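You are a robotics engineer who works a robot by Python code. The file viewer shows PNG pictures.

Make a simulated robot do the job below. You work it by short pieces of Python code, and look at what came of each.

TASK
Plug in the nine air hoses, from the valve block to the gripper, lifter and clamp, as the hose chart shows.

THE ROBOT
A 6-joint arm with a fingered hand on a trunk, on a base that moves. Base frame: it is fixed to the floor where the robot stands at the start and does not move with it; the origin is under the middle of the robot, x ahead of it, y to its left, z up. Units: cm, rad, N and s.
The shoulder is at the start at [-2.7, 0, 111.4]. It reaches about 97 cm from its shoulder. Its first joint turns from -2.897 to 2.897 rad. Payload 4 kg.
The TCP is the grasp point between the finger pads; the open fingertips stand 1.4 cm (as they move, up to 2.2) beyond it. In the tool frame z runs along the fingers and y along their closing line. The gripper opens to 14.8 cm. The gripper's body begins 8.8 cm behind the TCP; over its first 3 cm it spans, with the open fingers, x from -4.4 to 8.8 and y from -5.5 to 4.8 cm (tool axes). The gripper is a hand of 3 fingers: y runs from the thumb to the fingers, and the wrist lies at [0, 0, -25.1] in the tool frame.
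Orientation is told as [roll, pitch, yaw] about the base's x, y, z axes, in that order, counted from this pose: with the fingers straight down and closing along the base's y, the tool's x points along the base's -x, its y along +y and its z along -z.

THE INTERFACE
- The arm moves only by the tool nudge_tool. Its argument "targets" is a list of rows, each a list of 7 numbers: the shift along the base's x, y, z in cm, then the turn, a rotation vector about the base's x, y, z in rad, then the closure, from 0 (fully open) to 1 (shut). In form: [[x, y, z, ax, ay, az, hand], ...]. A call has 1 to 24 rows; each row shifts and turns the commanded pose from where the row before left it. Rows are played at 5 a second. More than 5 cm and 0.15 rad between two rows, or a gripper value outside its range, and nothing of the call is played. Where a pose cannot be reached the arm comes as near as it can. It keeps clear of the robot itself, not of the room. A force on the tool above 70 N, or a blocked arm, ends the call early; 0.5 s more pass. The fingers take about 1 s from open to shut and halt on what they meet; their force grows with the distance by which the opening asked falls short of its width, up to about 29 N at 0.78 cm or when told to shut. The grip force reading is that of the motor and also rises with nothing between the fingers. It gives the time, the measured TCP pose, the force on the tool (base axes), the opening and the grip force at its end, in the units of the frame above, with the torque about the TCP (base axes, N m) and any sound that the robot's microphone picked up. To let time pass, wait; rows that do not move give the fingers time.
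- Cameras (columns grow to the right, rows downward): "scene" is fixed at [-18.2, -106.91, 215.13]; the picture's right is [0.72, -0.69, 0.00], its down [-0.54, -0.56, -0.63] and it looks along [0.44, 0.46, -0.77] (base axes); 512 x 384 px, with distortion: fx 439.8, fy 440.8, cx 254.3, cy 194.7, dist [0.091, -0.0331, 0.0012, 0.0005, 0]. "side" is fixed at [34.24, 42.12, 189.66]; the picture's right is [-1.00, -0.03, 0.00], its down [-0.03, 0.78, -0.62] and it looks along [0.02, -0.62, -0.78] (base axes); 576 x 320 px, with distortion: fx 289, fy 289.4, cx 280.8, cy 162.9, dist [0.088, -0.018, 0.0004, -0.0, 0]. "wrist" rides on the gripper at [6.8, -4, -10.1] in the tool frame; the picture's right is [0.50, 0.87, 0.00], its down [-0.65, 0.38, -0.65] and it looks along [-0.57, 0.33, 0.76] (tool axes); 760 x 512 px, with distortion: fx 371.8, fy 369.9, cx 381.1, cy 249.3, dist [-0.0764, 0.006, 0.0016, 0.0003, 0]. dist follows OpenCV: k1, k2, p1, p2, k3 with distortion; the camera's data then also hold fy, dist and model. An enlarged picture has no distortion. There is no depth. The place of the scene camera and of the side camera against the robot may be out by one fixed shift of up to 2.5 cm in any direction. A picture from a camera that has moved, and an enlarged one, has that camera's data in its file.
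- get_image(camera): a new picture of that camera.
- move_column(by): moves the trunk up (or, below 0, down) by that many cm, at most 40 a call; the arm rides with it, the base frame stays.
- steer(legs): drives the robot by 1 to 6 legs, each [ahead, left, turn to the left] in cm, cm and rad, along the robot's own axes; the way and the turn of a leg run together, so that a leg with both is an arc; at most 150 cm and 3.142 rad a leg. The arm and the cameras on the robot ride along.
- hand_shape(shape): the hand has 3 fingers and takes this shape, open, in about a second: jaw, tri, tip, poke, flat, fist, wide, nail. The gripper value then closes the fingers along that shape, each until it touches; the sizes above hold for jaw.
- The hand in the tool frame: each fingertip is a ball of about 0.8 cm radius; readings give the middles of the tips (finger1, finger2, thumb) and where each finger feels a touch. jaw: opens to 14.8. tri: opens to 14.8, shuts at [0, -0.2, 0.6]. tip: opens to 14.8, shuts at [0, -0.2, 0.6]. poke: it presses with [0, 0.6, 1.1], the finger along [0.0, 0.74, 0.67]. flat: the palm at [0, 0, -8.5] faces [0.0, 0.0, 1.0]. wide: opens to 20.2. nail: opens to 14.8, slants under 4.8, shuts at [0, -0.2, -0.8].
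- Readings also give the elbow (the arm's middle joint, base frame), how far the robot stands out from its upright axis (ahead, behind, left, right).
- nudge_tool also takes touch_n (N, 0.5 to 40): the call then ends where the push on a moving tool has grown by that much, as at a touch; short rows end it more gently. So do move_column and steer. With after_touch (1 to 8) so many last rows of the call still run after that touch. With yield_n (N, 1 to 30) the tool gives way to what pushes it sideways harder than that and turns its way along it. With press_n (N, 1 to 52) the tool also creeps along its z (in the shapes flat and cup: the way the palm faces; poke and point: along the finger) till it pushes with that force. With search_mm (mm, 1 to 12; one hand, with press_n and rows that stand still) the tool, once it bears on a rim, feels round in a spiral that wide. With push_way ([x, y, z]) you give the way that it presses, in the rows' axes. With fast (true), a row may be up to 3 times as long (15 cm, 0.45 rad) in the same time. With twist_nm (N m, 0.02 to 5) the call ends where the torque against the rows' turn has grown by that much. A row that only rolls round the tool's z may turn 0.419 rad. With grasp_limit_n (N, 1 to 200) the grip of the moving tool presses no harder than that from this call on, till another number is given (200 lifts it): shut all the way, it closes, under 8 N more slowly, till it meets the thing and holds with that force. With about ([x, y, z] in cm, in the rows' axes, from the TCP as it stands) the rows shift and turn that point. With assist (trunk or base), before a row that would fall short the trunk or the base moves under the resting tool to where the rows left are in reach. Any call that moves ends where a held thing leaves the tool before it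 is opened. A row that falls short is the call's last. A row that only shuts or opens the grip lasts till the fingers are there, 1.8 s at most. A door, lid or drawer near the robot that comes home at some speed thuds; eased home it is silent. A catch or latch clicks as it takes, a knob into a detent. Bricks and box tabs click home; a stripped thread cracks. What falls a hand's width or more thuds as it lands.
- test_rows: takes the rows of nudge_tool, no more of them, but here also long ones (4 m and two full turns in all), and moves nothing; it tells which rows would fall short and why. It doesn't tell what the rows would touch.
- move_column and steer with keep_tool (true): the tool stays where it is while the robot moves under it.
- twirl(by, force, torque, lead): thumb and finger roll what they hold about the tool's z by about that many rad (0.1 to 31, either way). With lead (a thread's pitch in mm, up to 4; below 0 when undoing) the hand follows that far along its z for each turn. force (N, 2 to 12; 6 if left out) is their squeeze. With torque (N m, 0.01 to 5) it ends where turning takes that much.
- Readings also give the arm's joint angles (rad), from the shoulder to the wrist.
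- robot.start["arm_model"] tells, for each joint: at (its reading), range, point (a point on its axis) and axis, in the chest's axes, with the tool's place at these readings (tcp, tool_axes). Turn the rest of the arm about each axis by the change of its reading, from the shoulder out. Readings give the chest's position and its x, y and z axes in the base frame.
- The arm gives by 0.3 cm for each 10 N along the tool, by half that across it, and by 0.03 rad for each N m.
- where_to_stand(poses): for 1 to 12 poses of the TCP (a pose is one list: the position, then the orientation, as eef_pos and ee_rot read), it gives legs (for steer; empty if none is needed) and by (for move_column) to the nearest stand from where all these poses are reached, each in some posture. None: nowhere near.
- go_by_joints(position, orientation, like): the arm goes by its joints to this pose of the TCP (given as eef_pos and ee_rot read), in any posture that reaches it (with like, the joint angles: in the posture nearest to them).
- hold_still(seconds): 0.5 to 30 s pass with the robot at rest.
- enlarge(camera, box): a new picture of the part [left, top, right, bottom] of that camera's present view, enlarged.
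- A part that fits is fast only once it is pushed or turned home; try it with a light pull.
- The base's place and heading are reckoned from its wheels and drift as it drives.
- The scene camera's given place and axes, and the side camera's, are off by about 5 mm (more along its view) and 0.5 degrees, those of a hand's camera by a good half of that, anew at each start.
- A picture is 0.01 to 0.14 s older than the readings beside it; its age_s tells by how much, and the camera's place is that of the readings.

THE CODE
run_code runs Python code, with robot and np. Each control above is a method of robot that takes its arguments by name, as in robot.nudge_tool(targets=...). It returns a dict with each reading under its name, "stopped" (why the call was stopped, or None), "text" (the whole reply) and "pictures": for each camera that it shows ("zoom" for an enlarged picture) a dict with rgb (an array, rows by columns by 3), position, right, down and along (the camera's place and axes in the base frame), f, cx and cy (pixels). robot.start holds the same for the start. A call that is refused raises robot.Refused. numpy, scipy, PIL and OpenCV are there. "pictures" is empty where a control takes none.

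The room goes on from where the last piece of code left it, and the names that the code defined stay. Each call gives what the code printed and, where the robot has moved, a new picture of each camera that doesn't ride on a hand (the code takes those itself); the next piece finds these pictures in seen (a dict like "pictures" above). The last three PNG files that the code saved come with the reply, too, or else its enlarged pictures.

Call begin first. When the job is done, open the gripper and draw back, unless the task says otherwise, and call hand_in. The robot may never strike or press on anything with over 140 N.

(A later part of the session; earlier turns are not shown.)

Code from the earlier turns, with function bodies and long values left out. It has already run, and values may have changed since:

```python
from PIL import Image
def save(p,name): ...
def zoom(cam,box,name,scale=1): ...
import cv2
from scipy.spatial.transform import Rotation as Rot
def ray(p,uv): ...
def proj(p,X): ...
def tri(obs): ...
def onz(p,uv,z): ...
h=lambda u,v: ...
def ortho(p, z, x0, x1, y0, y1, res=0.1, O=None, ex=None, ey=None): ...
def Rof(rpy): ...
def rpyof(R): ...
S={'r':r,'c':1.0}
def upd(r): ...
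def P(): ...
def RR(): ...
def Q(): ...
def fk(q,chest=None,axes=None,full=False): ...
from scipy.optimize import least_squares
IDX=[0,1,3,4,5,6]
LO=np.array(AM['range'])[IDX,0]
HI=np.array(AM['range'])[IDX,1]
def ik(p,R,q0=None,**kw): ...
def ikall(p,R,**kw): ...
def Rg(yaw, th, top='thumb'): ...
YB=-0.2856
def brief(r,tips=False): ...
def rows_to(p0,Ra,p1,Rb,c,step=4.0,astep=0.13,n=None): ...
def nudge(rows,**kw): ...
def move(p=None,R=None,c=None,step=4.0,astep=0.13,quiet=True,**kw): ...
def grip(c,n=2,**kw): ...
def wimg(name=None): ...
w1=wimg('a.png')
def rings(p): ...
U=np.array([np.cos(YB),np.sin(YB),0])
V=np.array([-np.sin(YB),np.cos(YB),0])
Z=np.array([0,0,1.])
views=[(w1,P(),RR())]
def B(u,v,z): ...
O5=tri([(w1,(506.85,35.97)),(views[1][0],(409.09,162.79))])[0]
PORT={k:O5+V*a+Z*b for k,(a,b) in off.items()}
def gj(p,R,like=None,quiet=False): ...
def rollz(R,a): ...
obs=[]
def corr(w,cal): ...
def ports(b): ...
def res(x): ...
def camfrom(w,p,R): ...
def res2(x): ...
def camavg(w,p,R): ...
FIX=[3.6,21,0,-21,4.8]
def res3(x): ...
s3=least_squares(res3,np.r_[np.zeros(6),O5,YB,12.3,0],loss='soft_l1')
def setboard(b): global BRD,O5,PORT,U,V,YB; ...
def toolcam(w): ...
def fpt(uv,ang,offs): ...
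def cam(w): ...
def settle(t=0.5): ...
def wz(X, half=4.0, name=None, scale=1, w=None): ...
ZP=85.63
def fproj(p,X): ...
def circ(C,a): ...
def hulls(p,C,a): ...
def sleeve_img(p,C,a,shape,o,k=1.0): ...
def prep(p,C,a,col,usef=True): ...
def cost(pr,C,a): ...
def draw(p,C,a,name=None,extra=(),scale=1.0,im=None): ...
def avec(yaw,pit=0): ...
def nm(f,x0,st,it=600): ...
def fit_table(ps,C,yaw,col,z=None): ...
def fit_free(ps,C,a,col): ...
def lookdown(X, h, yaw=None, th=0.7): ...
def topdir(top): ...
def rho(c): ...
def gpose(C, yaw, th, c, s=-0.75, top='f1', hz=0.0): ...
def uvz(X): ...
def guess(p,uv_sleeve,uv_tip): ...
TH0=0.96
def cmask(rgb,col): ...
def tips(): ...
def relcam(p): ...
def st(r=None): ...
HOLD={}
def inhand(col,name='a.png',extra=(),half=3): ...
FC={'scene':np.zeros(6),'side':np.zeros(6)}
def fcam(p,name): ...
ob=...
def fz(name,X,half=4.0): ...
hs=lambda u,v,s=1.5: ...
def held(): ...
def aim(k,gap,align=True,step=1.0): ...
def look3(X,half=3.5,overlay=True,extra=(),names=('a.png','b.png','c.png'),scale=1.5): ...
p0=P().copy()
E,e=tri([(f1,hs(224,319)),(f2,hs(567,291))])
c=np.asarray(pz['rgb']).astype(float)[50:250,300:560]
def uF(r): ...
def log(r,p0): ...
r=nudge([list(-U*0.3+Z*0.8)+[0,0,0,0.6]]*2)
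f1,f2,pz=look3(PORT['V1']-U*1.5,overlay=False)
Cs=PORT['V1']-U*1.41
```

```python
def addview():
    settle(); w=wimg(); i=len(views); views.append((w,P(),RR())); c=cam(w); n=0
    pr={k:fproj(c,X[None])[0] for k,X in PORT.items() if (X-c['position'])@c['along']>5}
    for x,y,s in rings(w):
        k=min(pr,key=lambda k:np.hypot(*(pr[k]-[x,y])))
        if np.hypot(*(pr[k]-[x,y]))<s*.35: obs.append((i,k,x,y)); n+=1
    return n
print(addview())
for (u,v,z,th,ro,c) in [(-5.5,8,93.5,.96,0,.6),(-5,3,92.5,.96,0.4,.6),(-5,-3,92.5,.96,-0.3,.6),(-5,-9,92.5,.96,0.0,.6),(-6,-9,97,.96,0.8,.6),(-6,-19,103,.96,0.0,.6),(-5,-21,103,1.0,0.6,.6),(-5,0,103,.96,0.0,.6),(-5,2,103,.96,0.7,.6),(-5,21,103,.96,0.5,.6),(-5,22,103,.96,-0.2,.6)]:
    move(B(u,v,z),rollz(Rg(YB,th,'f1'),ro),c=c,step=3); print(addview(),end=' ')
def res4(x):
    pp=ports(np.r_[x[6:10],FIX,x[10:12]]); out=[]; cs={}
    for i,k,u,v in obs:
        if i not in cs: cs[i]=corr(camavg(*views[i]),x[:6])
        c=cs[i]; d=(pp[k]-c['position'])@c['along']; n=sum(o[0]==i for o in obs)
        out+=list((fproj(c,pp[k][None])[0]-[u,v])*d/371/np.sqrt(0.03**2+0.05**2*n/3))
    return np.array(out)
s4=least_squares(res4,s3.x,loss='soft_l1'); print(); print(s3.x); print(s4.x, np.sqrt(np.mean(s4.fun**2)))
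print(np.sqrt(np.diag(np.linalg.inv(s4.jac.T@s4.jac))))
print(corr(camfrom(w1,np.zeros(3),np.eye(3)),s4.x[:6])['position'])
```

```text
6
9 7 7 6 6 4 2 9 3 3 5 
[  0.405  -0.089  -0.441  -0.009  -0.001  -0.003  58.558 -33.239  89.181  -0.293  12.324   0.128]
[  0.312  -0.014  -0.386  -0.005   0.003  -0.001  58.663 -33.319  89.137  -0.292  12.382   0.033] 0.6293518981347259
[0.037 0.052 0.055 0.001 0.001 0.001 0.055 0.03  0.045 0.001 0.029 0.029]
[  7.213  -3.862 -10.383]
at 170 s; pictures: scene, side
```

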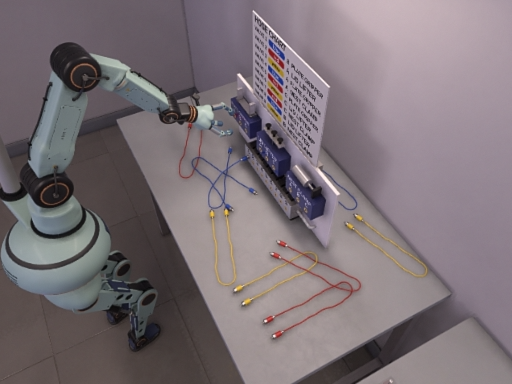

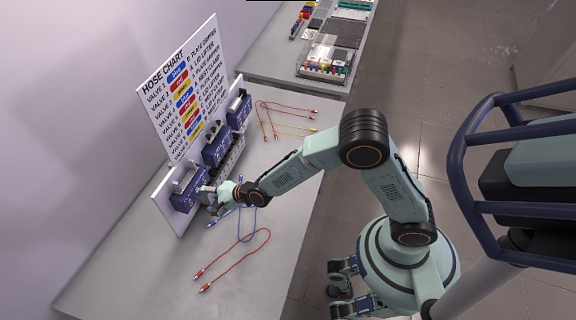

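```python
CAL=s4.x[:6].copy(); setboard(np.r_[s4.x[6:10],FIX,12.39,0.0])
for nmc in FC:
    def rs(x):
        FC[nmc]=x; return np.r_[np.concatenate([fproj(fcam(p,nmc),PORT[k][None])[0]-h(*uv) for p,k,uv in ob[nmc]]),x[:3]/1.0,x[3:]/0.01]
    s=least_squares(rs,np.zeros(6)); FC[nmc]=s.x; print(nmc,s.x,np.sqrt(np.mean(s.fun[:-6]**2)))
def warp(p,Pw,shape):
    c=(Pw-p['position'])@np.array(p['along']); uv=fproj(p,Pw); uv[c<1]=-10
    return cv2.remap(np.asarray(p['rgb']).astype(np.uint8),uv[:,0].reshape(shape).astype(np.float32),uv[:,1].reshape(shape).astype(np.float32),cv2.INTER_CUBIC)
def top(name='scene',u0=-42,u1=4,v0=-35,v1=52,res=0.08,out='a.png',z=85.5,pics=None):
    us=np.arange(u1,u0,-res); vs=np.arange(v1,v0,-res); Uu,Vv=np.meshgrid(us,vs,indexing='ij')
    Pw=(O5*[1,1,0]+Uu[...,None]*U+Vv[...,None]*V+Z*z).reshape(-1,3); im=np.zeros(Uu.shape+(3,),np.uint8)
    if pics is None:
        base=fcam(robot.start['pictures'][name],name); pics=[]; H,W=base['rgb'].shape[:2]
        n=max(1,int(np.ceil((v1-v0)/32)))
        for i in range(n):
            a,b=v0+(v1-v0)*i/n,v0+(v1-v0)*(i+1)/n
            uv=fproj(base,np.array([B(u,v,z) for u in (u0,u1) for v in (a,b)])); lo=np.clip(uv.min(0)-2,0,[W-9,H-9]); hi=np.clip(uv.max(0)+2,lo+8,[W,H])
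            pics.append(fcam(robot.enlarge(camera=name,box=[int(lo[0]),int(lo[1]),int(hi[0]),int(hi[1])])['pictures']['zoom'],name))
    for p in pics:
        wv=warp(p,Pw,Uu.shape); m=cv2.erode((wv.max(2)>0).astype(np.uint8),np.ones((5,5),np.uint8))>0; im[m]=wv[m]
    ov=im.copy()
    for u in range(int(np.ceil(u0/10))*10,int(u1)+1,10): y=int((u1-u)/res); cv2.line(ov,(0,y),(im.shape[1],y),(0,0,0),1); cv2.putText(im,str(u),(0,y-2),0,0.45,(255,255,255)); cv2.putText(ov,str(u),(0,y-2),0,0.45,(255,255,255))
    for v in range(int(np.ceil(v0/10))*10,int(v1)+1,10): x=int((v1-v)/res); cv2.line(ov,(x,0),(x,im.shape[0]),(0,0,0),1); cv2.putText(im,str(v),(x+2,12),0,0.45,(255,255,255)); cv2.putText(ov,str(v),(x+2,12),0,0.45,(255,255,255))
    im=cv2.addWeighted(im,.6,ov,.4,0); Image.fromarray(im).save(out)
def bestq(p,R,prefer=None):
    sols=ikall(np.array(p,float),R)
    if not sols: return None
    def sc(q): 
        m=np.minimum(q[IDX]-LO,HI-q[IDX]); return abs(q[4])*0.5+0.15*abs(q[6]-1)+3*np.clip(0.35-m[3:],0,None).sum()
    return min(sols,key=sc)
def hover_fit(C,yaw,col,name=None):
    settle(); pz=relcam(wz(C,3.2)); C,yaw,e=fit_table([pz],C,yaw,col)
    if name: draw(pz,C,avec(yaw),name)
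    print('plug uvz',uvz(C),'yaw_b %.2f'%(yaw-YB),'err %.3f'%e); return C,yaw,e
def pick(C,yaw,col,th=TH0,s=-0.7,top_='f1'):
    # starts from the hover pose; C,yaw are a first fit
    p,R=gpose(C,yaw,th,0.74,top=top_); move(p+Z*2.4-avec(yaw)*1.5,R,c=0.68,step=2)
    C,yaw,e=hover_fit(C,yaw,col,'a.png')
    if e>0.25: print('bad fit'); return None
    p,R=gpose(C,yaw,th,0.84,s=s,hz=0.3,top=top_)
    move(p+Z*1.3,R,c=0.76,step=1.5); grip(0.82)
    r=nudge(rows_to(P(),RR(),p-Z*0.6,R,0.82,step=0.25),touch_n=2.5); z0=tips()[:,2]
    print('touch at tips z',z0,r.get('touch'))
    if np.sort(z0)[0]>86.25 or not r['stopped']: print('odd touch'); return None
    for c,g in ((0.84,5),(0.862,5),(0.885,5),(0.91,5)):
        r=nudge([[0,0,0,0,0,0,c]]*4,press_n=5,push_way=[0,0,-1],grasp_limit_n=g)
    st(); print(tips()[:,2])
    HOLD['C']=RR().T@(C-P()); HOLD['a']=RR().T@avec(yaw); HOLD['col']=col
    r=move(P()+Z*2.0,step=0.5); settle(); st()
    return C,yaw
move(P()-U*6+Z*6,Rg(YB,0.6,'f1'),c=0.6)
gj([30,25,118],Rg(0.7,0.3,'f1'))
top('scene',-42,4,-62,55,0.1,'a.png')
```

```text
scene [-0.356  0.254  0.456 -0.003  0.001  0.01 ] 0.30154129554562153
side [ 0.091  0.474  0.516  0.002 -0.001 -0.   ] 0.2019489095055337
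t=173.2 pos=[30.01, 24.97, 117.95] F=[-0.8, -0.6, 0.8] M=[0.02, 0.01, 0.03] w=5.81 gf=0.1 q=[-0.733, -0.22, 0.0, 1.995, -0.122, 0.96, 1.115]
at 173 s; pictures: scene, side, a.png
```

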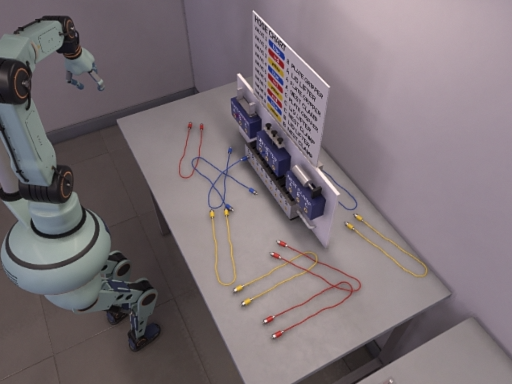

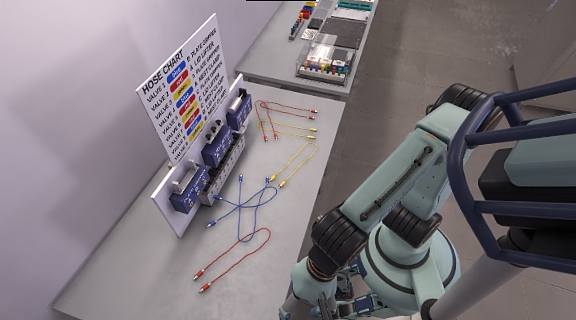

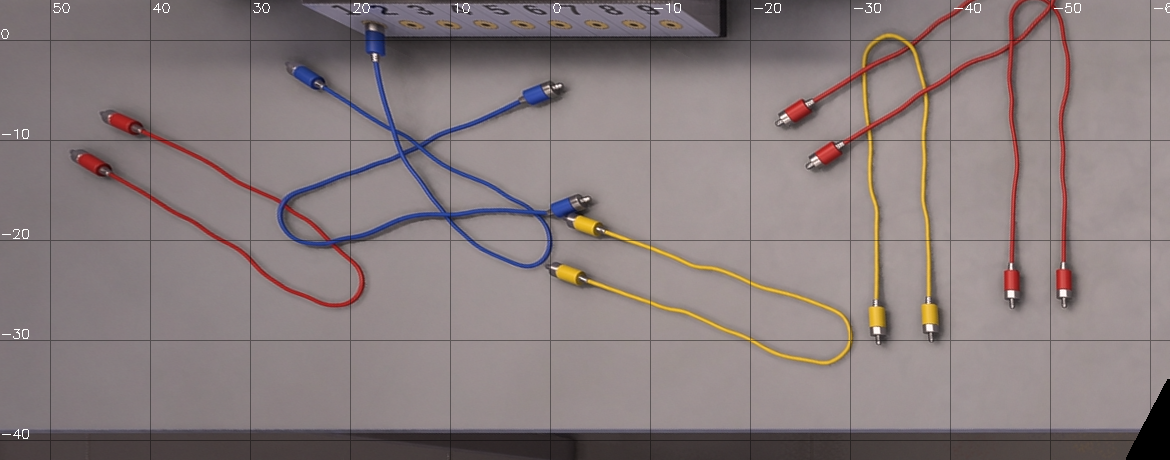

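```python
def goto_plug(u,v,yb,col,th=TH0,top_='f1'):
    C=B(u,v,ZP); yaw=YB+yb; p,R=gpose(C,yaw,th,0.74,top=top_); q=bestq(p,R); print('q',q)
    ph=p+Z*8-avec(yaw)*3; qh,e=ik(ph,R,q); grip(0.6,1); gj(ph,R,like=qh,quiet=True)
    move(p+Z*4.5-avec(yaw)*3,R,c=0.55)
    C,yaw,e=hover_fit(C,yaw,col); return C,yaw
C,yaw=goto_plug(-12.3,46,1.15,'r')
pick(C,yaw,'r'); inhand('r','b.png');
```

```text
q [ 0.032  0.758  0.     1.825 -1.209 -0.752  1.528]
plug uvz [-12.138  45.517  85.63 ] yaw_b 1.03 err 0.101
plug uvz [-12.265  45.651  85.63 ] yaw_b 1.04 err 0.097
touch at tips z [88.474 85.851 85.935] [None, None, [-0.49, -2.2, 1.55]]
pos=[59.52, 13.41, 86.61] F=[-1.35, 0.74, 5.31] w=1.92 gf=4.7 tips=[[0.88, 0.48, 0.26], [-1.25, 0.99, 0.46], [0.05, -1.44, 0.39]] touch=[None, [-1.01, 0.41, 0.53], [-0.38, -1.3, 0.93]]
[87.288 85.857 85.839]
pos=[59.52, 13.28, 88.61] F=[0.28, -0.46, 0.18] w=1.64 gf=3.0 tips=[[1.07, 0.54, 0.36], [-1.38, 0.85, 0.51], [0.02, -1.57, 0.66]] touch=[None, [-1.13, 0.27, 0.61], [-0.35, -1.07, 0.63]]
in hand [-0.538 -0.075  1.645] [0.576 0.278 0.769] angle to z 0.69 yaw 0.80 pitch 0.09 err 0.131
at 189 s; pictures: scene, side, a.png, b.png
```

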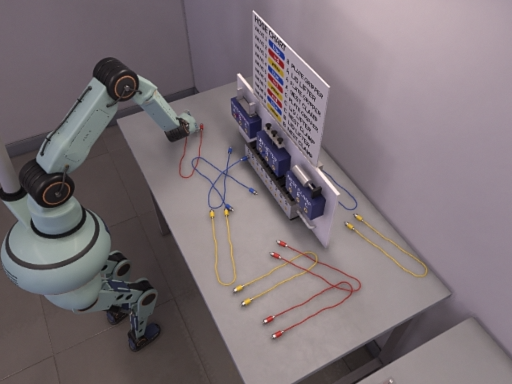

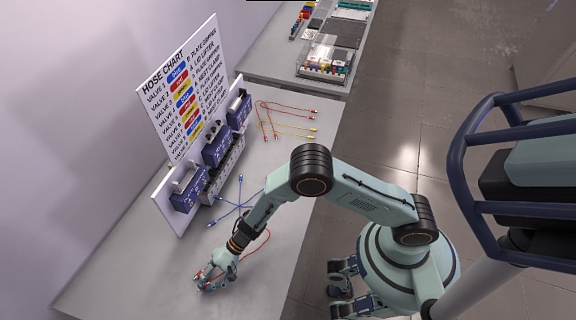

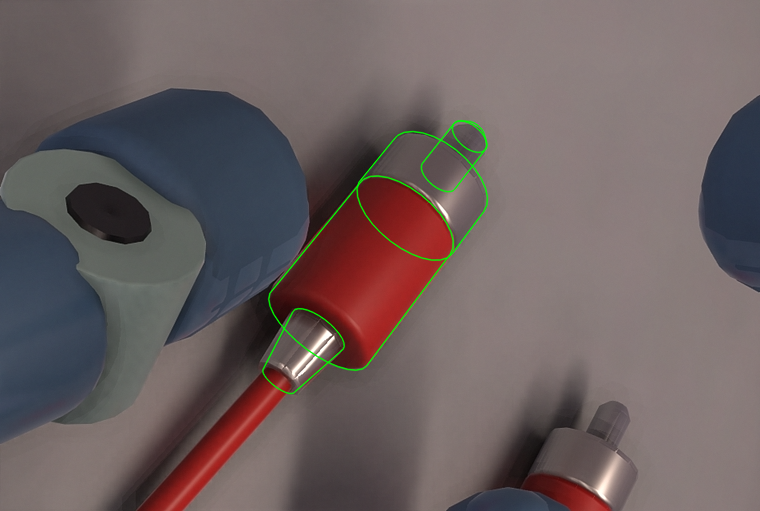

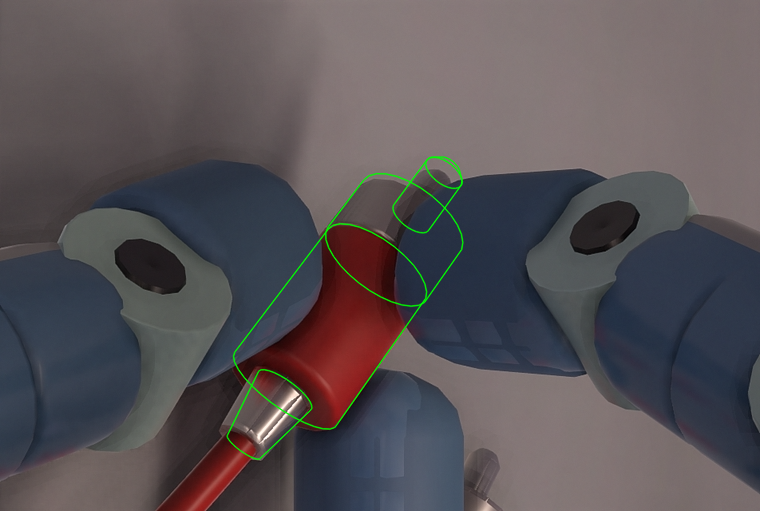

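```python
def model_img(p,C,a,shape,o,k):
    hl=hulls(p,C,a); im=np.zeros(shape,np.uint8); s_cam=(p['position']-C)@a
    f=lambda h:np.round((h-o)*k*16).astype(np.int32)
    E=circ(C,a); stub=cv2.convexHull(fproj(p,np.vstack([C-a*2.25+E*.19,C-a*3.3+E*.19])).astype(np.float32))[:,0]
    seq=[(stub,255,-2.25),(hl['ferr'],0,-1.41),(hl['sleeve'],255,0.6),(hl['collar'],0,1.41)]
    n=next((i for i,x in enumerate(seq) if s_cam<x[2]),3)
    order=list(range(0,n))+list(range(3,n,-1))+[n]
    for i in order: cv2.fillConvexPoly(im,f(seq[i][0]),seq[i][1],cv2.LINE_AA,4)
    return im
def prep2(p,C,a,col):
    m,fing=cmask(p['rgb'],col); d=(C-p['position'])@p['along']; pc=p['f']/d
    im=np.asarray(p['rgb']).astype(float)
    if col=='b':
        q=(im[...,2]-im[...,1])/(im[...,2]+1); q=cv2.GaussianBlur(q,(0,0),1.0); fing=fing|(m&(q<0.40)); m=m&(q>=0.40)
    E=circ(C,a); reg=cv2.convexHull(fproj(p,np.vstack([C-a*1.5+E*1.25,C+a*1.4+E*1.25,C-a*2.75+E*.7])).astype(np.float32))[:,0]
    lo=np.maximum(reg.min(0)-3,0).astype(int); hi=np.minimum(reg.max(0)+3,[m.shape[1],m.shape[0]]).astype(int)
    wt=np.zeros(m.shape,np.uint8); cv2.fillConvexPoly(wt,np.round(reg).astype(np.int32),1); wt=wt.astype(np.float32)
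    fo=cv2.morphologyEx(fing.astype(np.uint8),cv2.MORPH_OPEN,np.ones((5,5),np.uint8)); wt[cv2.dilate(fo,np.ones((5,5),np.uint8))>0]=0
    m=m[lo[1]:hi[1],lo[0]:hi[0]].astype(np.float32); wt=wt[lo[1]:hi[1],lo[0]:hi[0]]
    k=min(1.0,50/pc)
    if k<1:
        Mx=np.array([[k,0,0],[0,k,0]],float); sz=(int(m.shape[1]*k),int(m.shape[0]*k))
        m=cv2.warpAffine(cv2.GaussianBlur(m,(0,0),.5/k),Mx,sz); wt=cv2.warpAffine(wt,Mx,sz)
    return dict(p=p,m=m,wt=wt,o=lo,k=k,area=(pc*k)**2*3)
def cost2(pr,C,a):
    im=model_img(pr['p'],C,a,pr['m'].shape,pr['o'],pr['k'])/255.
    dlt=im-pr['m']; return float((np.where(dlt>0,0.6*dlt,-dlt)*pr['wt']).sum()/pr['area'])
def fit_hand(ps,C,a,col,ws=None):
    x=np.r_[C,np.arctan2(a[1],a[0]),np.arcsin(a[2])]; ws=ws or [1]*len(ps)
    for it in range(3):
        prs=[prep2(p,x[:3],avec(*x[3:]),col) for p in ps]
        s=nm(lambda x:sum(w_*cost2(pr,x[:3],avec(*x[3:])) for w_,pr in zip(ws,prs)),x,np.array([.25,.25,.25,.12,.12])/(it+1),500); x=s.x
    return x[:3],avec(*x[3:]),[round(cost2(pr,x[:3],avec(*x[3:])),3) for pr in prs]
def panel(pics,C,a,extra=(),name='a.png',half=3.3,H=400,overlay=True,gam=0.8):
    out=[]
    for p in pics:
        d=(C-p['position'])@p['along']; pc=p['f']/d; k=H/(2*half*pc); uv=fproj(p,np.array([C]))[0]
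        q=dict(p); q['f']=p['f']*k; q['cx']=(p['cx']-uv[0])*k+H/2; q['cy']=(p['cy']-uv[1])*k+H/2
        if 'fy' in q: q['fy']=p['fy']*k
        Mx=np.array([[k,0,-uv[0]*k+H/2],[0,k,-uv[1]*k+H/2]]); im=cv2.warpAffine(np.asarray(p['rgb']).astype(np.uint8),Mx,(H,H),flags=cv2.INTER_CUBIC)
        im=(255*(im/255.)**gam).astype(np.uint8); q['rgb']=im
        out.append(draw(q,C,a,None,extra) if overlay else im); p['panel']=q
    Image.fromarray(np.hstack(out)).save(name)
NOM=dict(C=np.array([-0.5,-0.25,1.15]),a=np.array([0.497,0.287,0.819]))
def measure(k=None,name='b.png',use=(0,1,2),ws=(1,1,0.7)):
    C,a=held(); pics=[fz('scene',C,4.2),fz('side',C,4.2),relcam(wz(C,3.2))]; HOLD['pics']=pics
    C,a,e=fit_hand([pics[i] for i in use],C,a,HOLD['col'],[ws[i] for i in use])
    HOLD['C']=RR().T@(C-P()); HOLD['a']=RR().T@a
    T=C+a*2.31; print('hand',HOLD['C'],HOLD['a'],'yaw_b %.3f pitch %.3f'%(np.arctan2(a@V,a@U),np.arcsin(a[2])),'err',e,'tip-port',None if k is None else uvz(T)-uvz(PORT[k]))
    panel(pics,C,a,[] if k is None else [PORT[k]],name)
HOLD.update(C=NOM['C'].copy(),a=NOM['a'].copy())
def carry(u,v,z,yb=0.0,th=TH0,roll=0.0,step=2.0):
    R=Rot.from_rotvec(avec(YB+yb)*roll).as_matrix()@Rg(YB+yb,th,'f1')
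    r=move(B(u,v,z)-R@HOLD['C'],R,step=step,astep=0.08); return r
carry(-13,43,96,1.0); carry(-13,25,96,0.4); carry(-11,10.8,95,0); carry(-5,10.8,89.6,0); settle(); st(); print(Q())
measure('V2')
```

```text
pos=[56.5, -21.31, 90.95] F=[-0.01, 0.33, -0.14] w=1.59 gf=2.9 tips=[[1.07, 0.54, 0.36], [-1.32, 0.93, 0.59], [0.05, -1.5, 0.64]] touch=[None, [-1.09, 0.34, 0.6], [-0.41, -1.0, 0.55]]
[ 0.367  0.592  0.     2.084 -0.145 -0.632  1.168]
hand [-0.327 -0.035  1.305] [0.513 0.35  0.784] yaw_b -0.051 pitch 0.056 err [0.04, 0.071, 0.131] tip-port [-2.329 -0.174  0.947]
at 197 s; pictures: scene, side, b.png
```

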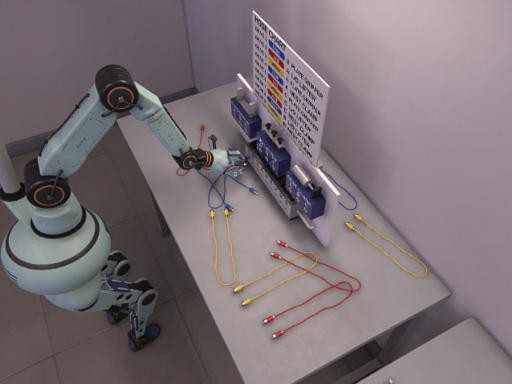

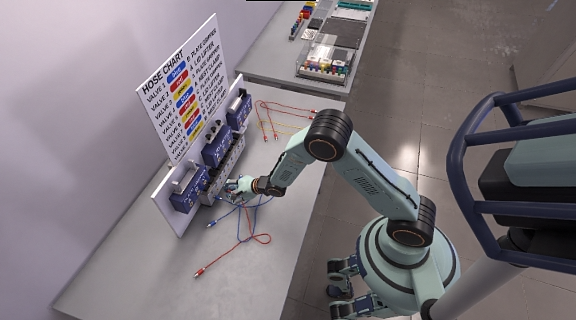

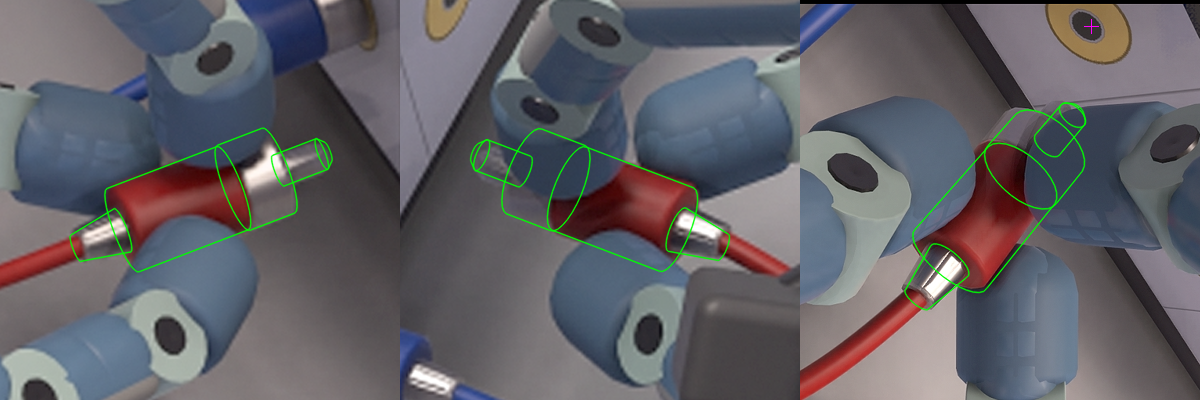

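```python
def log(r,p0): print(' d',uvz(P())-uvz(p0),'F',uF(r).round(1),'gf',r['finger_force'],'w',r['gripper_width'],''.join('T' if t is not None else '-' for t in r.get('touch',[])),r['stopped'] or '',r.get('heard',''))
def step(d,c=None,**kw):
    c=S['c'] if c is None else c
    return nudge([list(d)+[0,0,0,c]]+[[0,0,0,0,0,0,c]]*2,**kw)
def start_in(k,dv=0,dz=0):
    HOLD['C']=HOLD['C']+RR().T@(V*dv+Z*dz)
    aim(k,1.2); settle(); aim(k,0.35,False,0.5); p0=P().copy(); HOLD['p0']=p0
    for i in range(9):
        r=step(U*0.17); 
        if abs(uF(r)[0])>1: log(r,p0)
        if uF(r)[0]<-3.3 or r['stopped']: break
    measure(k); C,a=held(); return uvz(C+a*2.31)-uvz(PORT[k])
def push_home(k,fmax=19):
    p0=HOLD['p0']; r=step([0,0,0],1.0,grasp_limit_n=15); log(r,p0); snap='heard' in r
    for i in range(12):
        F=uF(r); side=np.clip(F[1]*0.02,-.05,.05)*V+np.clip((F[2]+0.2*F[0])*0.02,-.05,.05)*Z
        r=step(U*0.2+side); 
        if 'heard' in r: snap=True
        if snap or i%2: log(r,p0)
        if uF(r)[0]<-(13 if snap else fmax) or r['stopped']: break
    log(r,p0); return snap
def release(k,pull=3.0):
    p0=HOLD['p0']; F=uF(S['r'])[0]
    r=nudge([list(U*F*0.028)+[0,0,0,1.0]]*2+[[0,0,0,0,0,0,1.0]]*2)
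    for i in range(7):
        if uF(r)[0]>pull: break
        r=step(-U*0.13)
    print('pull test',end=''); log(r,p0)
    r=nudge([[0,0,0,0,0,0,0.85]]*2)
    r=nudge([list(-U*0.6)+[0,0,0,0.85]]+[list(-U*0.6)+[0,0,0,0.80]]); log(r,p0)
    r=nudge([list(-U*0.7+Z*0.9)+[0,0,0,0.78]]*4); log(r,p0)
    r=nudge([list(-U*0.3+Z*0.8)+[0,0,0,0.62]]*2); settle()
    Cs=PORT[k]-U*1.41; panel([fz('scene',Cs,4.2),fz('side',Cs,4.2),relcam(wz(Cs,3.2))],Cs,U,name='c.png')
d=start_in('V2',dz=-0.08)
```

```text
d [0.616 0.07  0.11 ] F [-1.2  0.2 -0.3] gf 3.7 w 1.7 -TT  
 d [0.482 0.134 0.14 ] F [-2.   0.2 -0.2] gf 3.1 w 1.72 -TT  
 d [0.752 0.174 0.05 ] F [-3.3  0.  -0.3] gf 4.5 w 1.64 -TT  
 d [0.969 0.145 0.27 ] F [-4.5  0.5  0.3] gf 4.9 w 1.64 -TT  
hand [-0.546 -0.311  0.922] [0.563 0.34  0.753] yaw_b 0.032 pitch 0.047 err [0.041, 0.261, 0.137] tip-port [0.006 0.364 0.265]
at 203 s; pictures: scene, side, b.png
```

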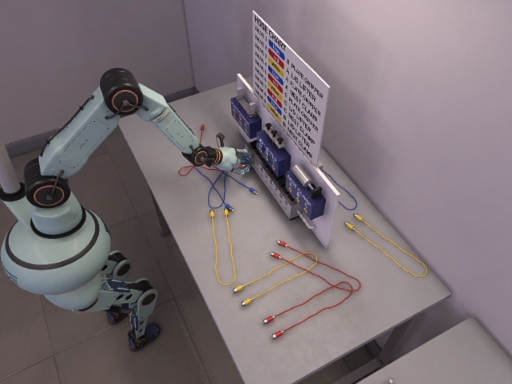

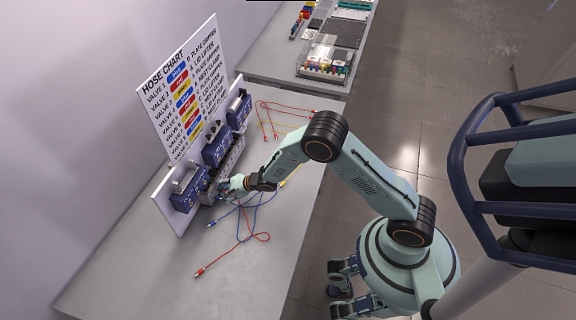

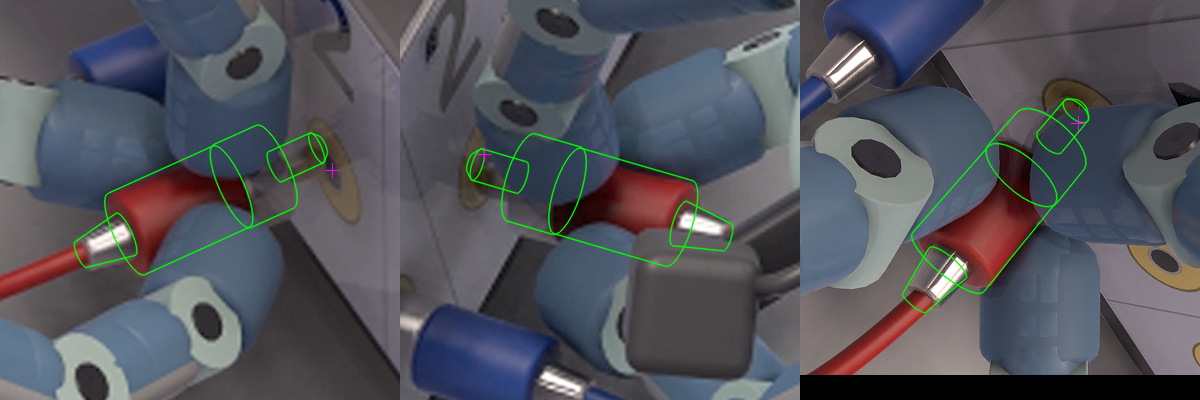

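```python
r=step(-U*0.75); log(r,HOLD['p0']); st()
measure('V2'); C,a=held(); panel(HOLD['pics'],C+a*1.6,a,name='a.png',half=2.0,overlay=False,gam=0.6)
```

```text
d [ 0.357  0.097 -0.06 ] F [-0.2 -0.1 -0.2] gf 2.9 w 1.72 -TT  
pos=[58.73, -21.82, 90.03] F=[-0.26, -0.02, -0.21] w=1.72 gf=2.9 tips=[[1.01, 0.54, 0.42], [-1.32, 0.87, 0.52], [0.05, -1.68, 0.47]] touch=[None, [-1.02, 0.21, 0.57], [-0.37, -1.09, 0.56]]
hand [-0.559 -0.256  1.085] [0.523 0.375 0.766] yaw_b -0.019 pitch 0.030 err [0.032, 0.196, 0.092] tip-port [-0.459  0.151 -0.191]
at 204 s; pictures: scene, side, b.png, a.png
```

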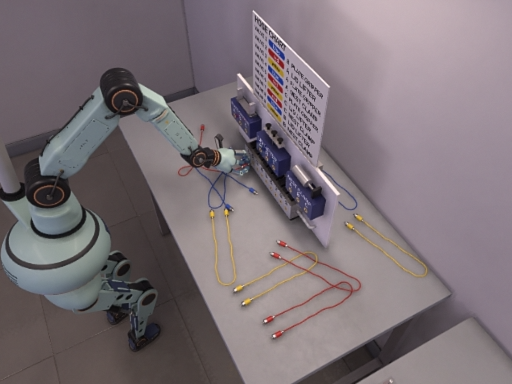

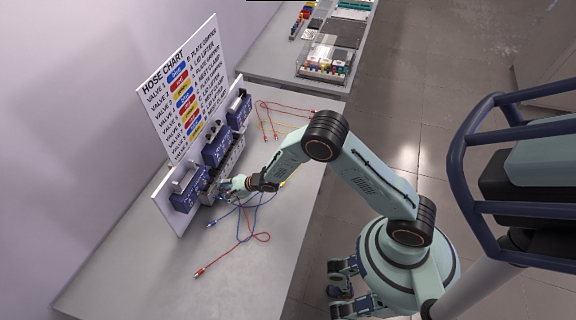

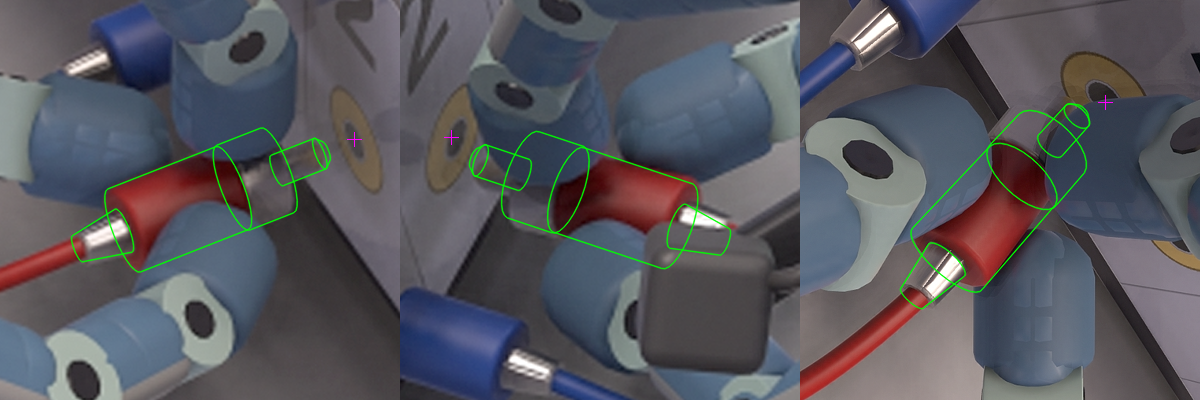

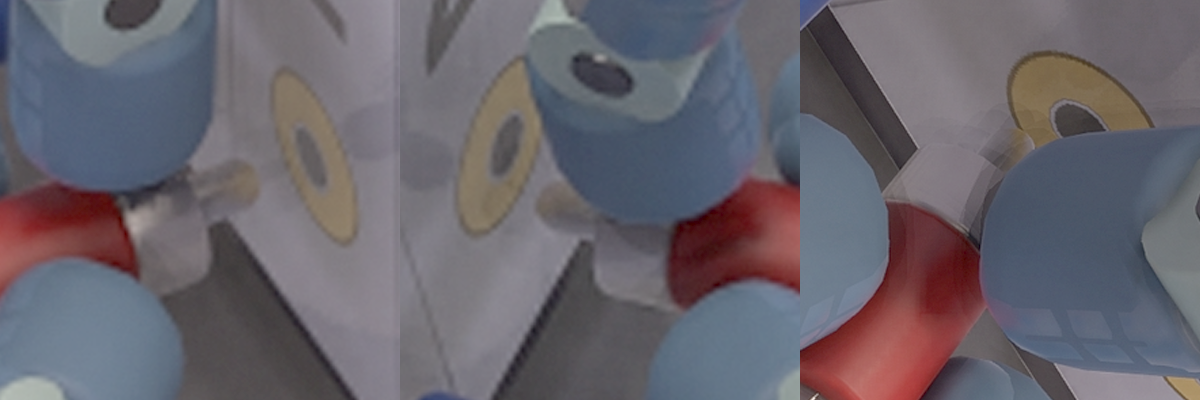

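```python
def pt(*uvs,H=400):
    # points in the last panel picture (one for each view, None to leave it out)
    return tri([(p['panel'],(uv[0]-i*H,uv[1])) for i,(p,uv) in enumerate(zip(HOLD['pics'],uvs)) if uv is not None])
T,e1=pt((252,180),(540,203)); Hh,e2=pt((314,156),(507,146)); d=uvz(T)-uvz(Hh); print(d,e1,e2,uvz(Hh)-uvz(PORT['V2']))
def probe(k,n=8,fmax=2.8):
    p0=P().copy(); HOLD['p0']=p0
    for i in range(n):
        r=step(U*0.17)
        if abs(uF(r)[0])>1: log(r,p0)
        if uF(r)[0]<-fmax or r['stopped']: break
def close_look(k,name='a.png'):
    measure(k); C,a=held(); panel(HOLD['pics'],C+a*1.6,a,name=name,half=2.0,overlay=False,gam=0.6)
step(-V*d[1]-Z*d[2]); probe('V2'); close_look('V2')
```

```text
[-0.499  0.32  -0.365] [0.02, 0.02] [0.06, 0.06] [-0.025 -0.021 -0.022]
 d [ 0.629 -0.009  0.09 ] F [-1.2  0.1 -0.1] gf 2.8 w 1.72 -TT  
 d [0.745 0.057 0.14 ] F [-2.1 -0.1  0.1] gf 5.0 w 1.63 -TT  
 d [0.862 0.05  0.13 ] F [-3.6  0.8  0.2] gf 5.1 w 1.58 -TT  
hand [-0.599 -0.272  1.032] [0.48  0.331 0.812] yaw_b -0.002 pitch -0.046 err [0.043, 0.259, 0.115] tip-port [ 0.27  -0.078  0.234]
at 209 s; pictures: scene, side, b.png, a.png
```

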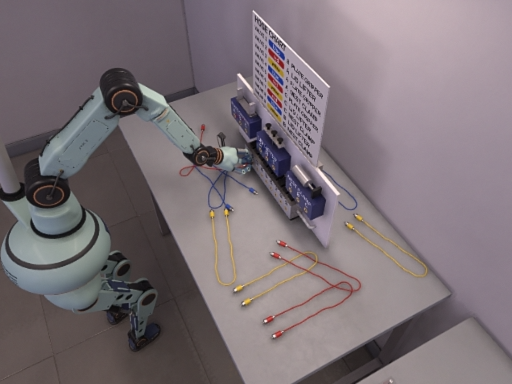

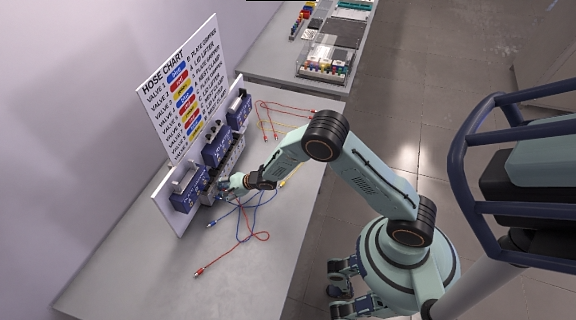

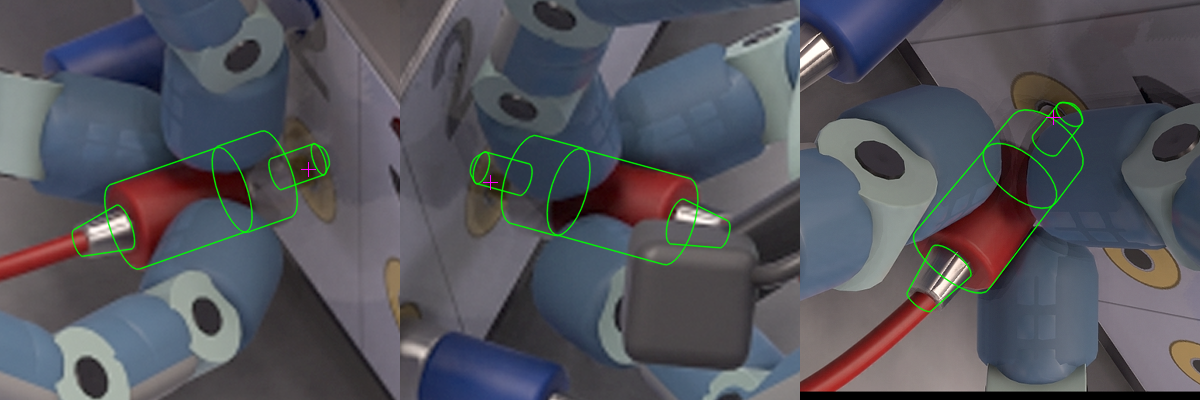

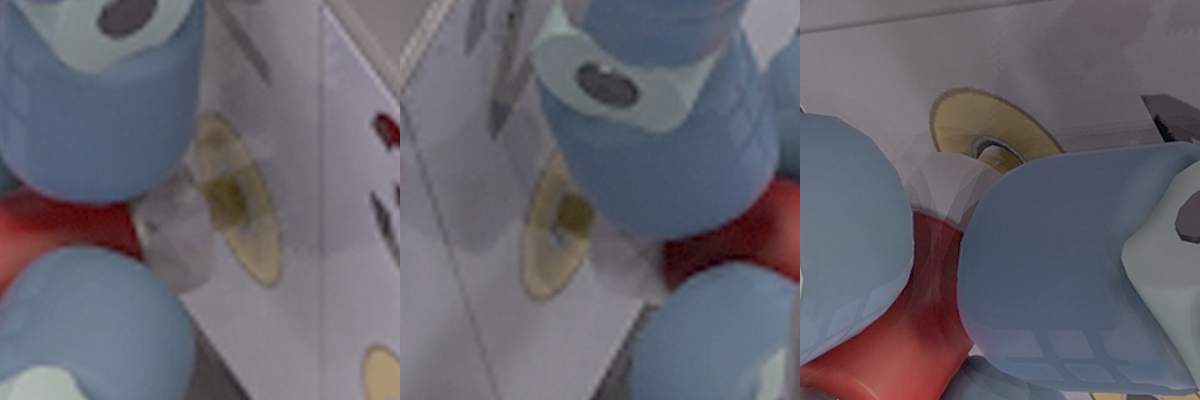

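```python
step(-Z*0.12)
ok=push_home('V2'); print(ok)
if ok: release('V2')
```

```text
d [ 0.939 -0.031 -0.06 ] F [-2.7 -0.4  0.5] gf 15.0 w 1.42 TTT  
 d [ 1.174  0.123 -0.06 ] F [-7.3 -1.2  2. ] gf 15.4 w 1.35 TTT  
 d [ 1.502 -0.134  0.03 ] F [-10.8   0.3   1.7] gf 14.6 w 1.37 -TT  
 d [ 1.978  0.02  -0.02 ] F [-7.   1.   2.1] gf 15.4 w 1.34 -TT  
 d [ 2.179 -0.024  0.33 ] F [-10.6   1.3   3.3] gf 14.6 w 1.36 T--  
 d [ 2.417 -0.12   0.21 ] F [-16.7   1.    3. ] gf 15.0 w 1.31 T--  
 d [ 2.457 -0.149  0.24 ] F [-21.6   0.9   3.7] gf 14.5 w 1.31 T--  
False
at 218 s; pictures: scene, side
```

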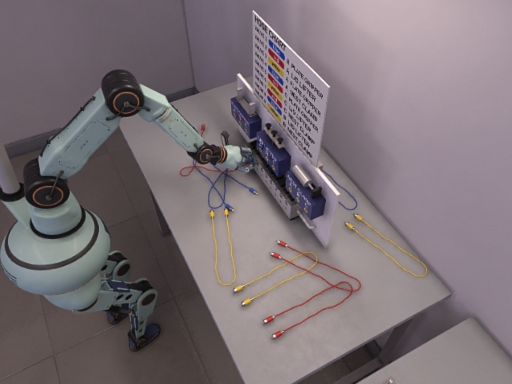

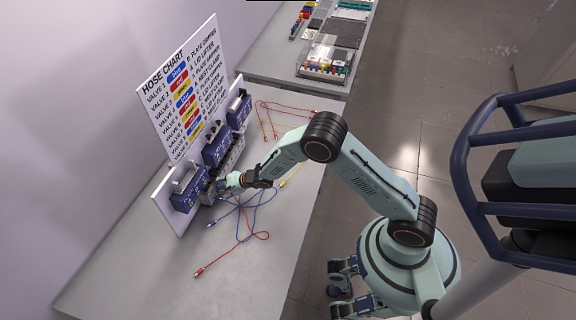

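```python
st()
Cs=PORT['V2']-U*1.41; HOLD['pics']=[fz('scene',Cs,4.2),fz('side',Cs,4.2),relcam(wz(Cs,3.6))]; panel(HOLD['pics'],Cs,U,name='a.png',half=3.6)
r=step(-U*0.9); log(r,HOLD['p0']); st()
HOLD['pics']=[fz('scene',Cs,4.2),fz('side',Cs,4.2),relcam(wz(Cs,3.6))]; panel(HOLD['pics'],Cs,U,name='b.png',half=3.6,overlay=False)
```

```text
pos=[60.89, -22.95, 90.74] F=[-20.4, 7.05, 3.7] w=1.31 gf=14.5 tips=[[0.02, -0.1, -0.13], [-0.81, 0.56, 0.3], [-0.06, -1.11, 0.34]] touch=[[2.06, 1.2, -0.54], None, None]
 d [2.213 0.038 0.25 ] F [-4.   0.5  1.6] gf 15.1 w 1.3 T--  
pos=[60.71, -22.7, 90.75] F=[-3.68, 1.59, 1.61] w=1.3 gf=15.1 tips=[[0.11, 0.07, -0.1], [-0.63, 0.67, 0.28], [-0.06, -1.11, 0.34]] touch=[[2.23, 1.31, -0.46], None, None]
at 219 s; pictures: scene, side, a.png, b.png
```

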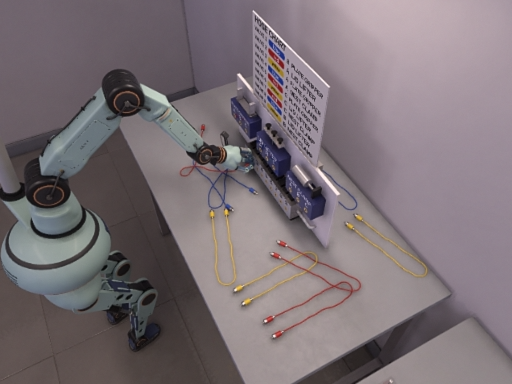

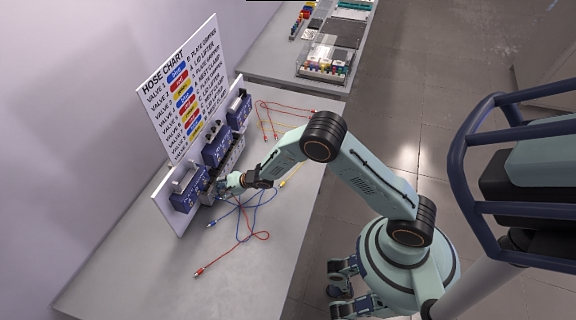

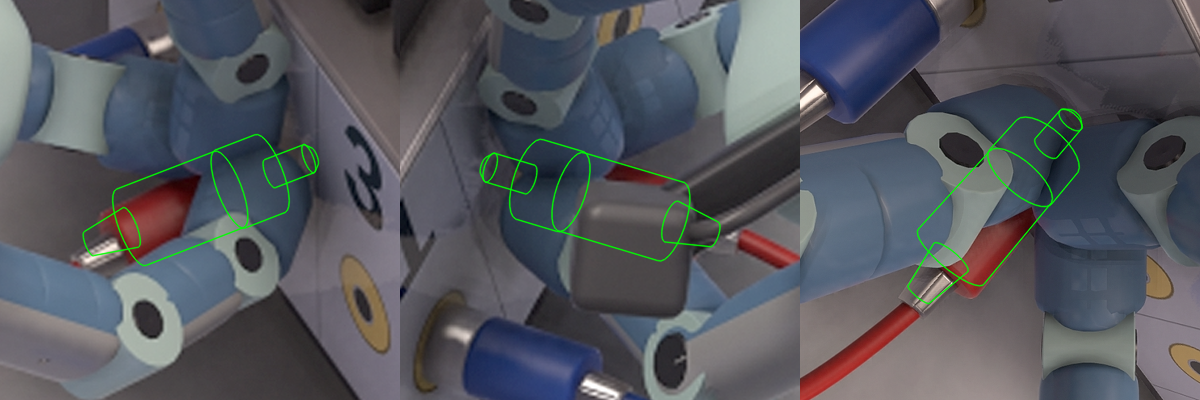

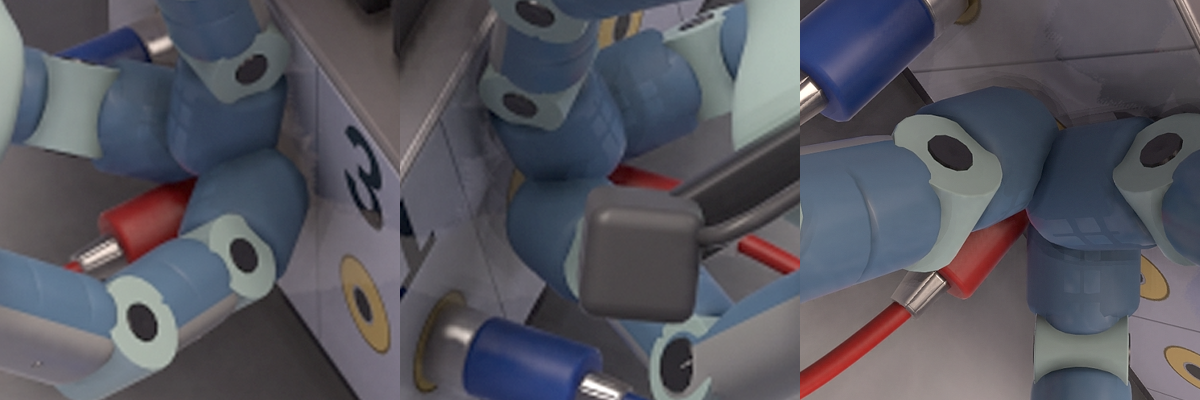

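```python
r=step(-U*0.5+Z*0.3); r=step(-U*0.8+Z*0.5); log(r,HOLD['p0'])
r=step(-U*1.5+Z*0.5,0.75); settle(); st()
HOLD['pics']=[fz('scene',Cs,4.2),fz('side',Cs,4.2),relcam(wz(Cs,3.6))]
C,a,e=fit_hand(HOLD['pics'],Cs-U*.4,U,'r'); print(uvz(C+a*2.31)-uvz(PORT['V2']),'yaw_b %.3f pitch %.3f'%(np.arctan2(a@V,a@U),np.arcsin(a[2])),e)
panel(HOLD['pics'],C,a,name='b.png'); panel(HOLD['pics'],C+a,a,name='a.png',half=2.5,overlay=False,gam=0.6)
```

```text
d [1.136 0.112 0.91 ] F [ 0.2 -0.2 -0.1] gf 15.2 w 0.03   
pos=[58.35, -21.9, 91.99] F=[0.05, -0.05, 0.16] w=3.6 gf=0.0 tips=[[2.34, 1.29, 0.55], [-2.35, 1.31, 0.63], [-0.05, -2.65, 0.67]] touch=None
[ 0.549 -0.034  0.075] yaw_b 0.000 pitch 0.114 [0.022, 0.173, 0.102]
at 223 s; pictures: scene, side, b.png, a.png
```

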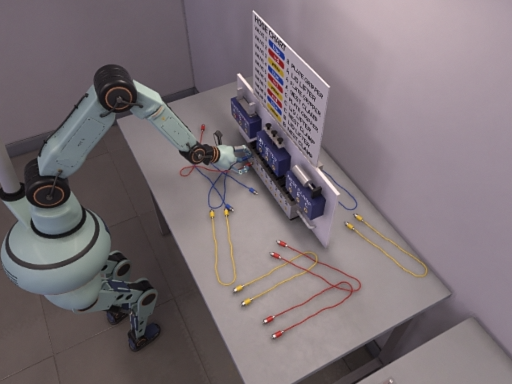

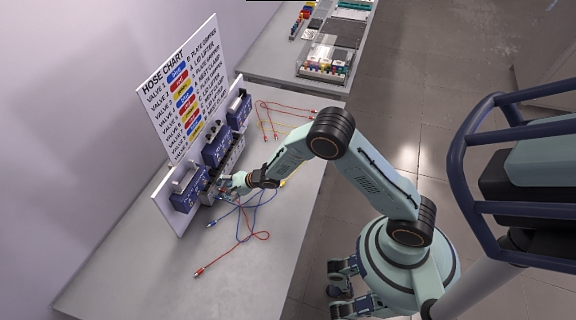

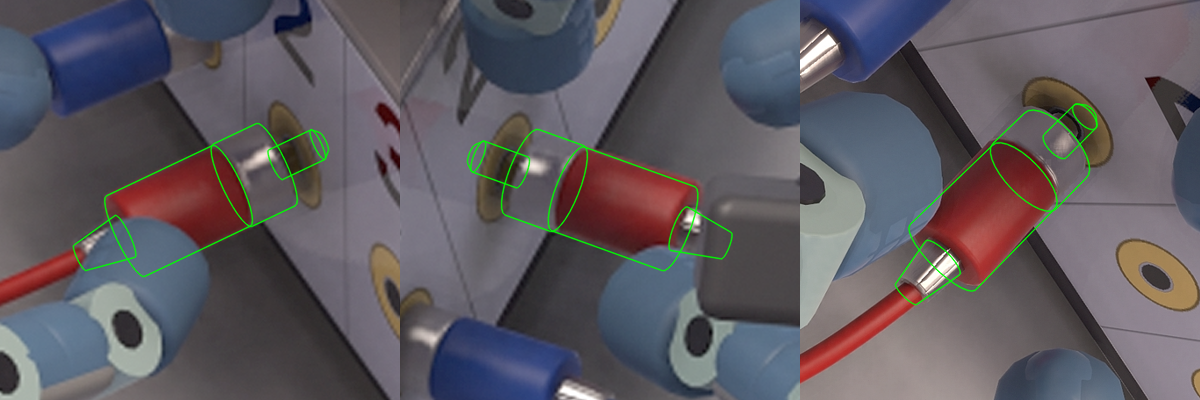

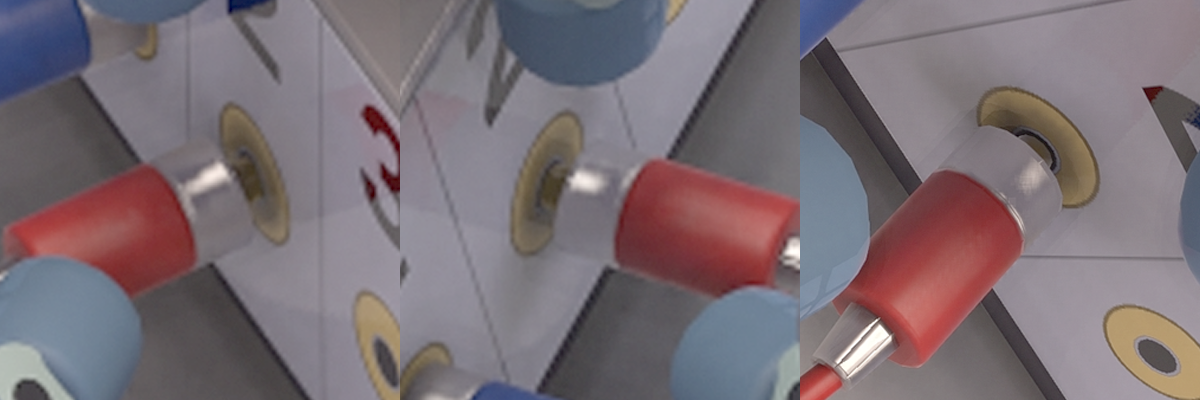

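```python
def chuck_pose(k,depth,roll=0.0,s=-0.85,th=TH0):
    C=PORT[k]-U*(2.31-depth); p,R=gpose(C,YB,th,0.9,s=s,hz=-0.5); Ro=Rot.from_rotvec(U*roll).as_matrix()
    return C+Ro@(p-C),Ro@R
def home(k,g=20,fmax=20):
    p0=P().copy(); HOLD['p0']=p0
    r=grip(1.0,3,grasp_limit_n=6); r=step([0,0,0],1.0,grasp_limit_n=g); log(r,p0); snap='heard' in r; print(r['fingertips'])
    for i in range(12):
        F=uF(r); side=np.clip(F[1]*0.02,-.06,.06)*V+np.clip((F[2]+0.15*F[0])*0.02,-.06,.06)*Z
        r=step(U*0.2+side); 
        if 'heard' in r: snap=True
        if snap or i%2: log(r,p0)
        if uF(r)[0]<-(12 if snap else fmax) or r['stopped'] or (P()-p0)@U>1.2: break
    log(r,p0); return snap
p,R=chuck_pose('V2',0.55,0.25)
move(p-U*0.8+Z*1.6,R,c=0.78,step=0.8,astep=0.06); grip(0.825); settle()
r=move(p,R,step=0.4,touch_n=3); settle(); st()
C=PORT['V2']-U*1.76
HOLD['pics']=[fz('scene',Cs,4.2),fz('side',Cs,4.2),relcam(wz(Cs,3.6))]; panel(HOLD['pics'],C,U,name='a.png',half=3.6,overlay=False)
if not r['stopped']:
    ok=home('V2'); print(ok)
    HOLD['pics']=[fz('scene',Cs,4.2),fz('side',Cs,4.2),relcam(wz(Cs,3.6))]; panel(HOLD['pics'],C,U,name='b.png',half=3.6,overlay=False)
```

```text
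pos=[59.3, -22.27, 89.61] F=[0.33, 0.03, 0.16] w=2.53 gf=0.1 tips=[[1.8, 1.11, 0.57], [-1.79, 1.11, 0.61], [-0.02, -2.05, 0.63]] touch=None
 d [ 0.022 -0.108  0.11 ] F [ 0.8 -0.4  2.5] gf 20.0 w 1.37 TTT  
[[1.07, 0.69, 0.53], [-1.19, 0.82, 0.45], [-0.03, -1.23, 0.5]]
 d [ 0.045 -0.185  0.22 ] F [-6.5  0.2  5.6] gf 19.8 w 1.36 TTT  
 d [ 0.417 -0.136  0.28 ] F [-12.4   0.1   3.4] gf 19.6 w 1.36 TTT  
 d [ 0.467 -0.027  0.46 ] F [-18.2   0.2   4. ] gf 19.7 w 1.38 TTT  
 d [ 0.775 -0.112  0.35 ] F [-18.5   0.    3. ] gf 20.5 w 1.43 TTT  snap
 d [ 0.775 -0.112  0.35 ] F [-18.5   0.    3. ] gf 20.5 w 1.43 TTT  snap
True
at 236 s; pictures: scene, side, a.png, b.png
```

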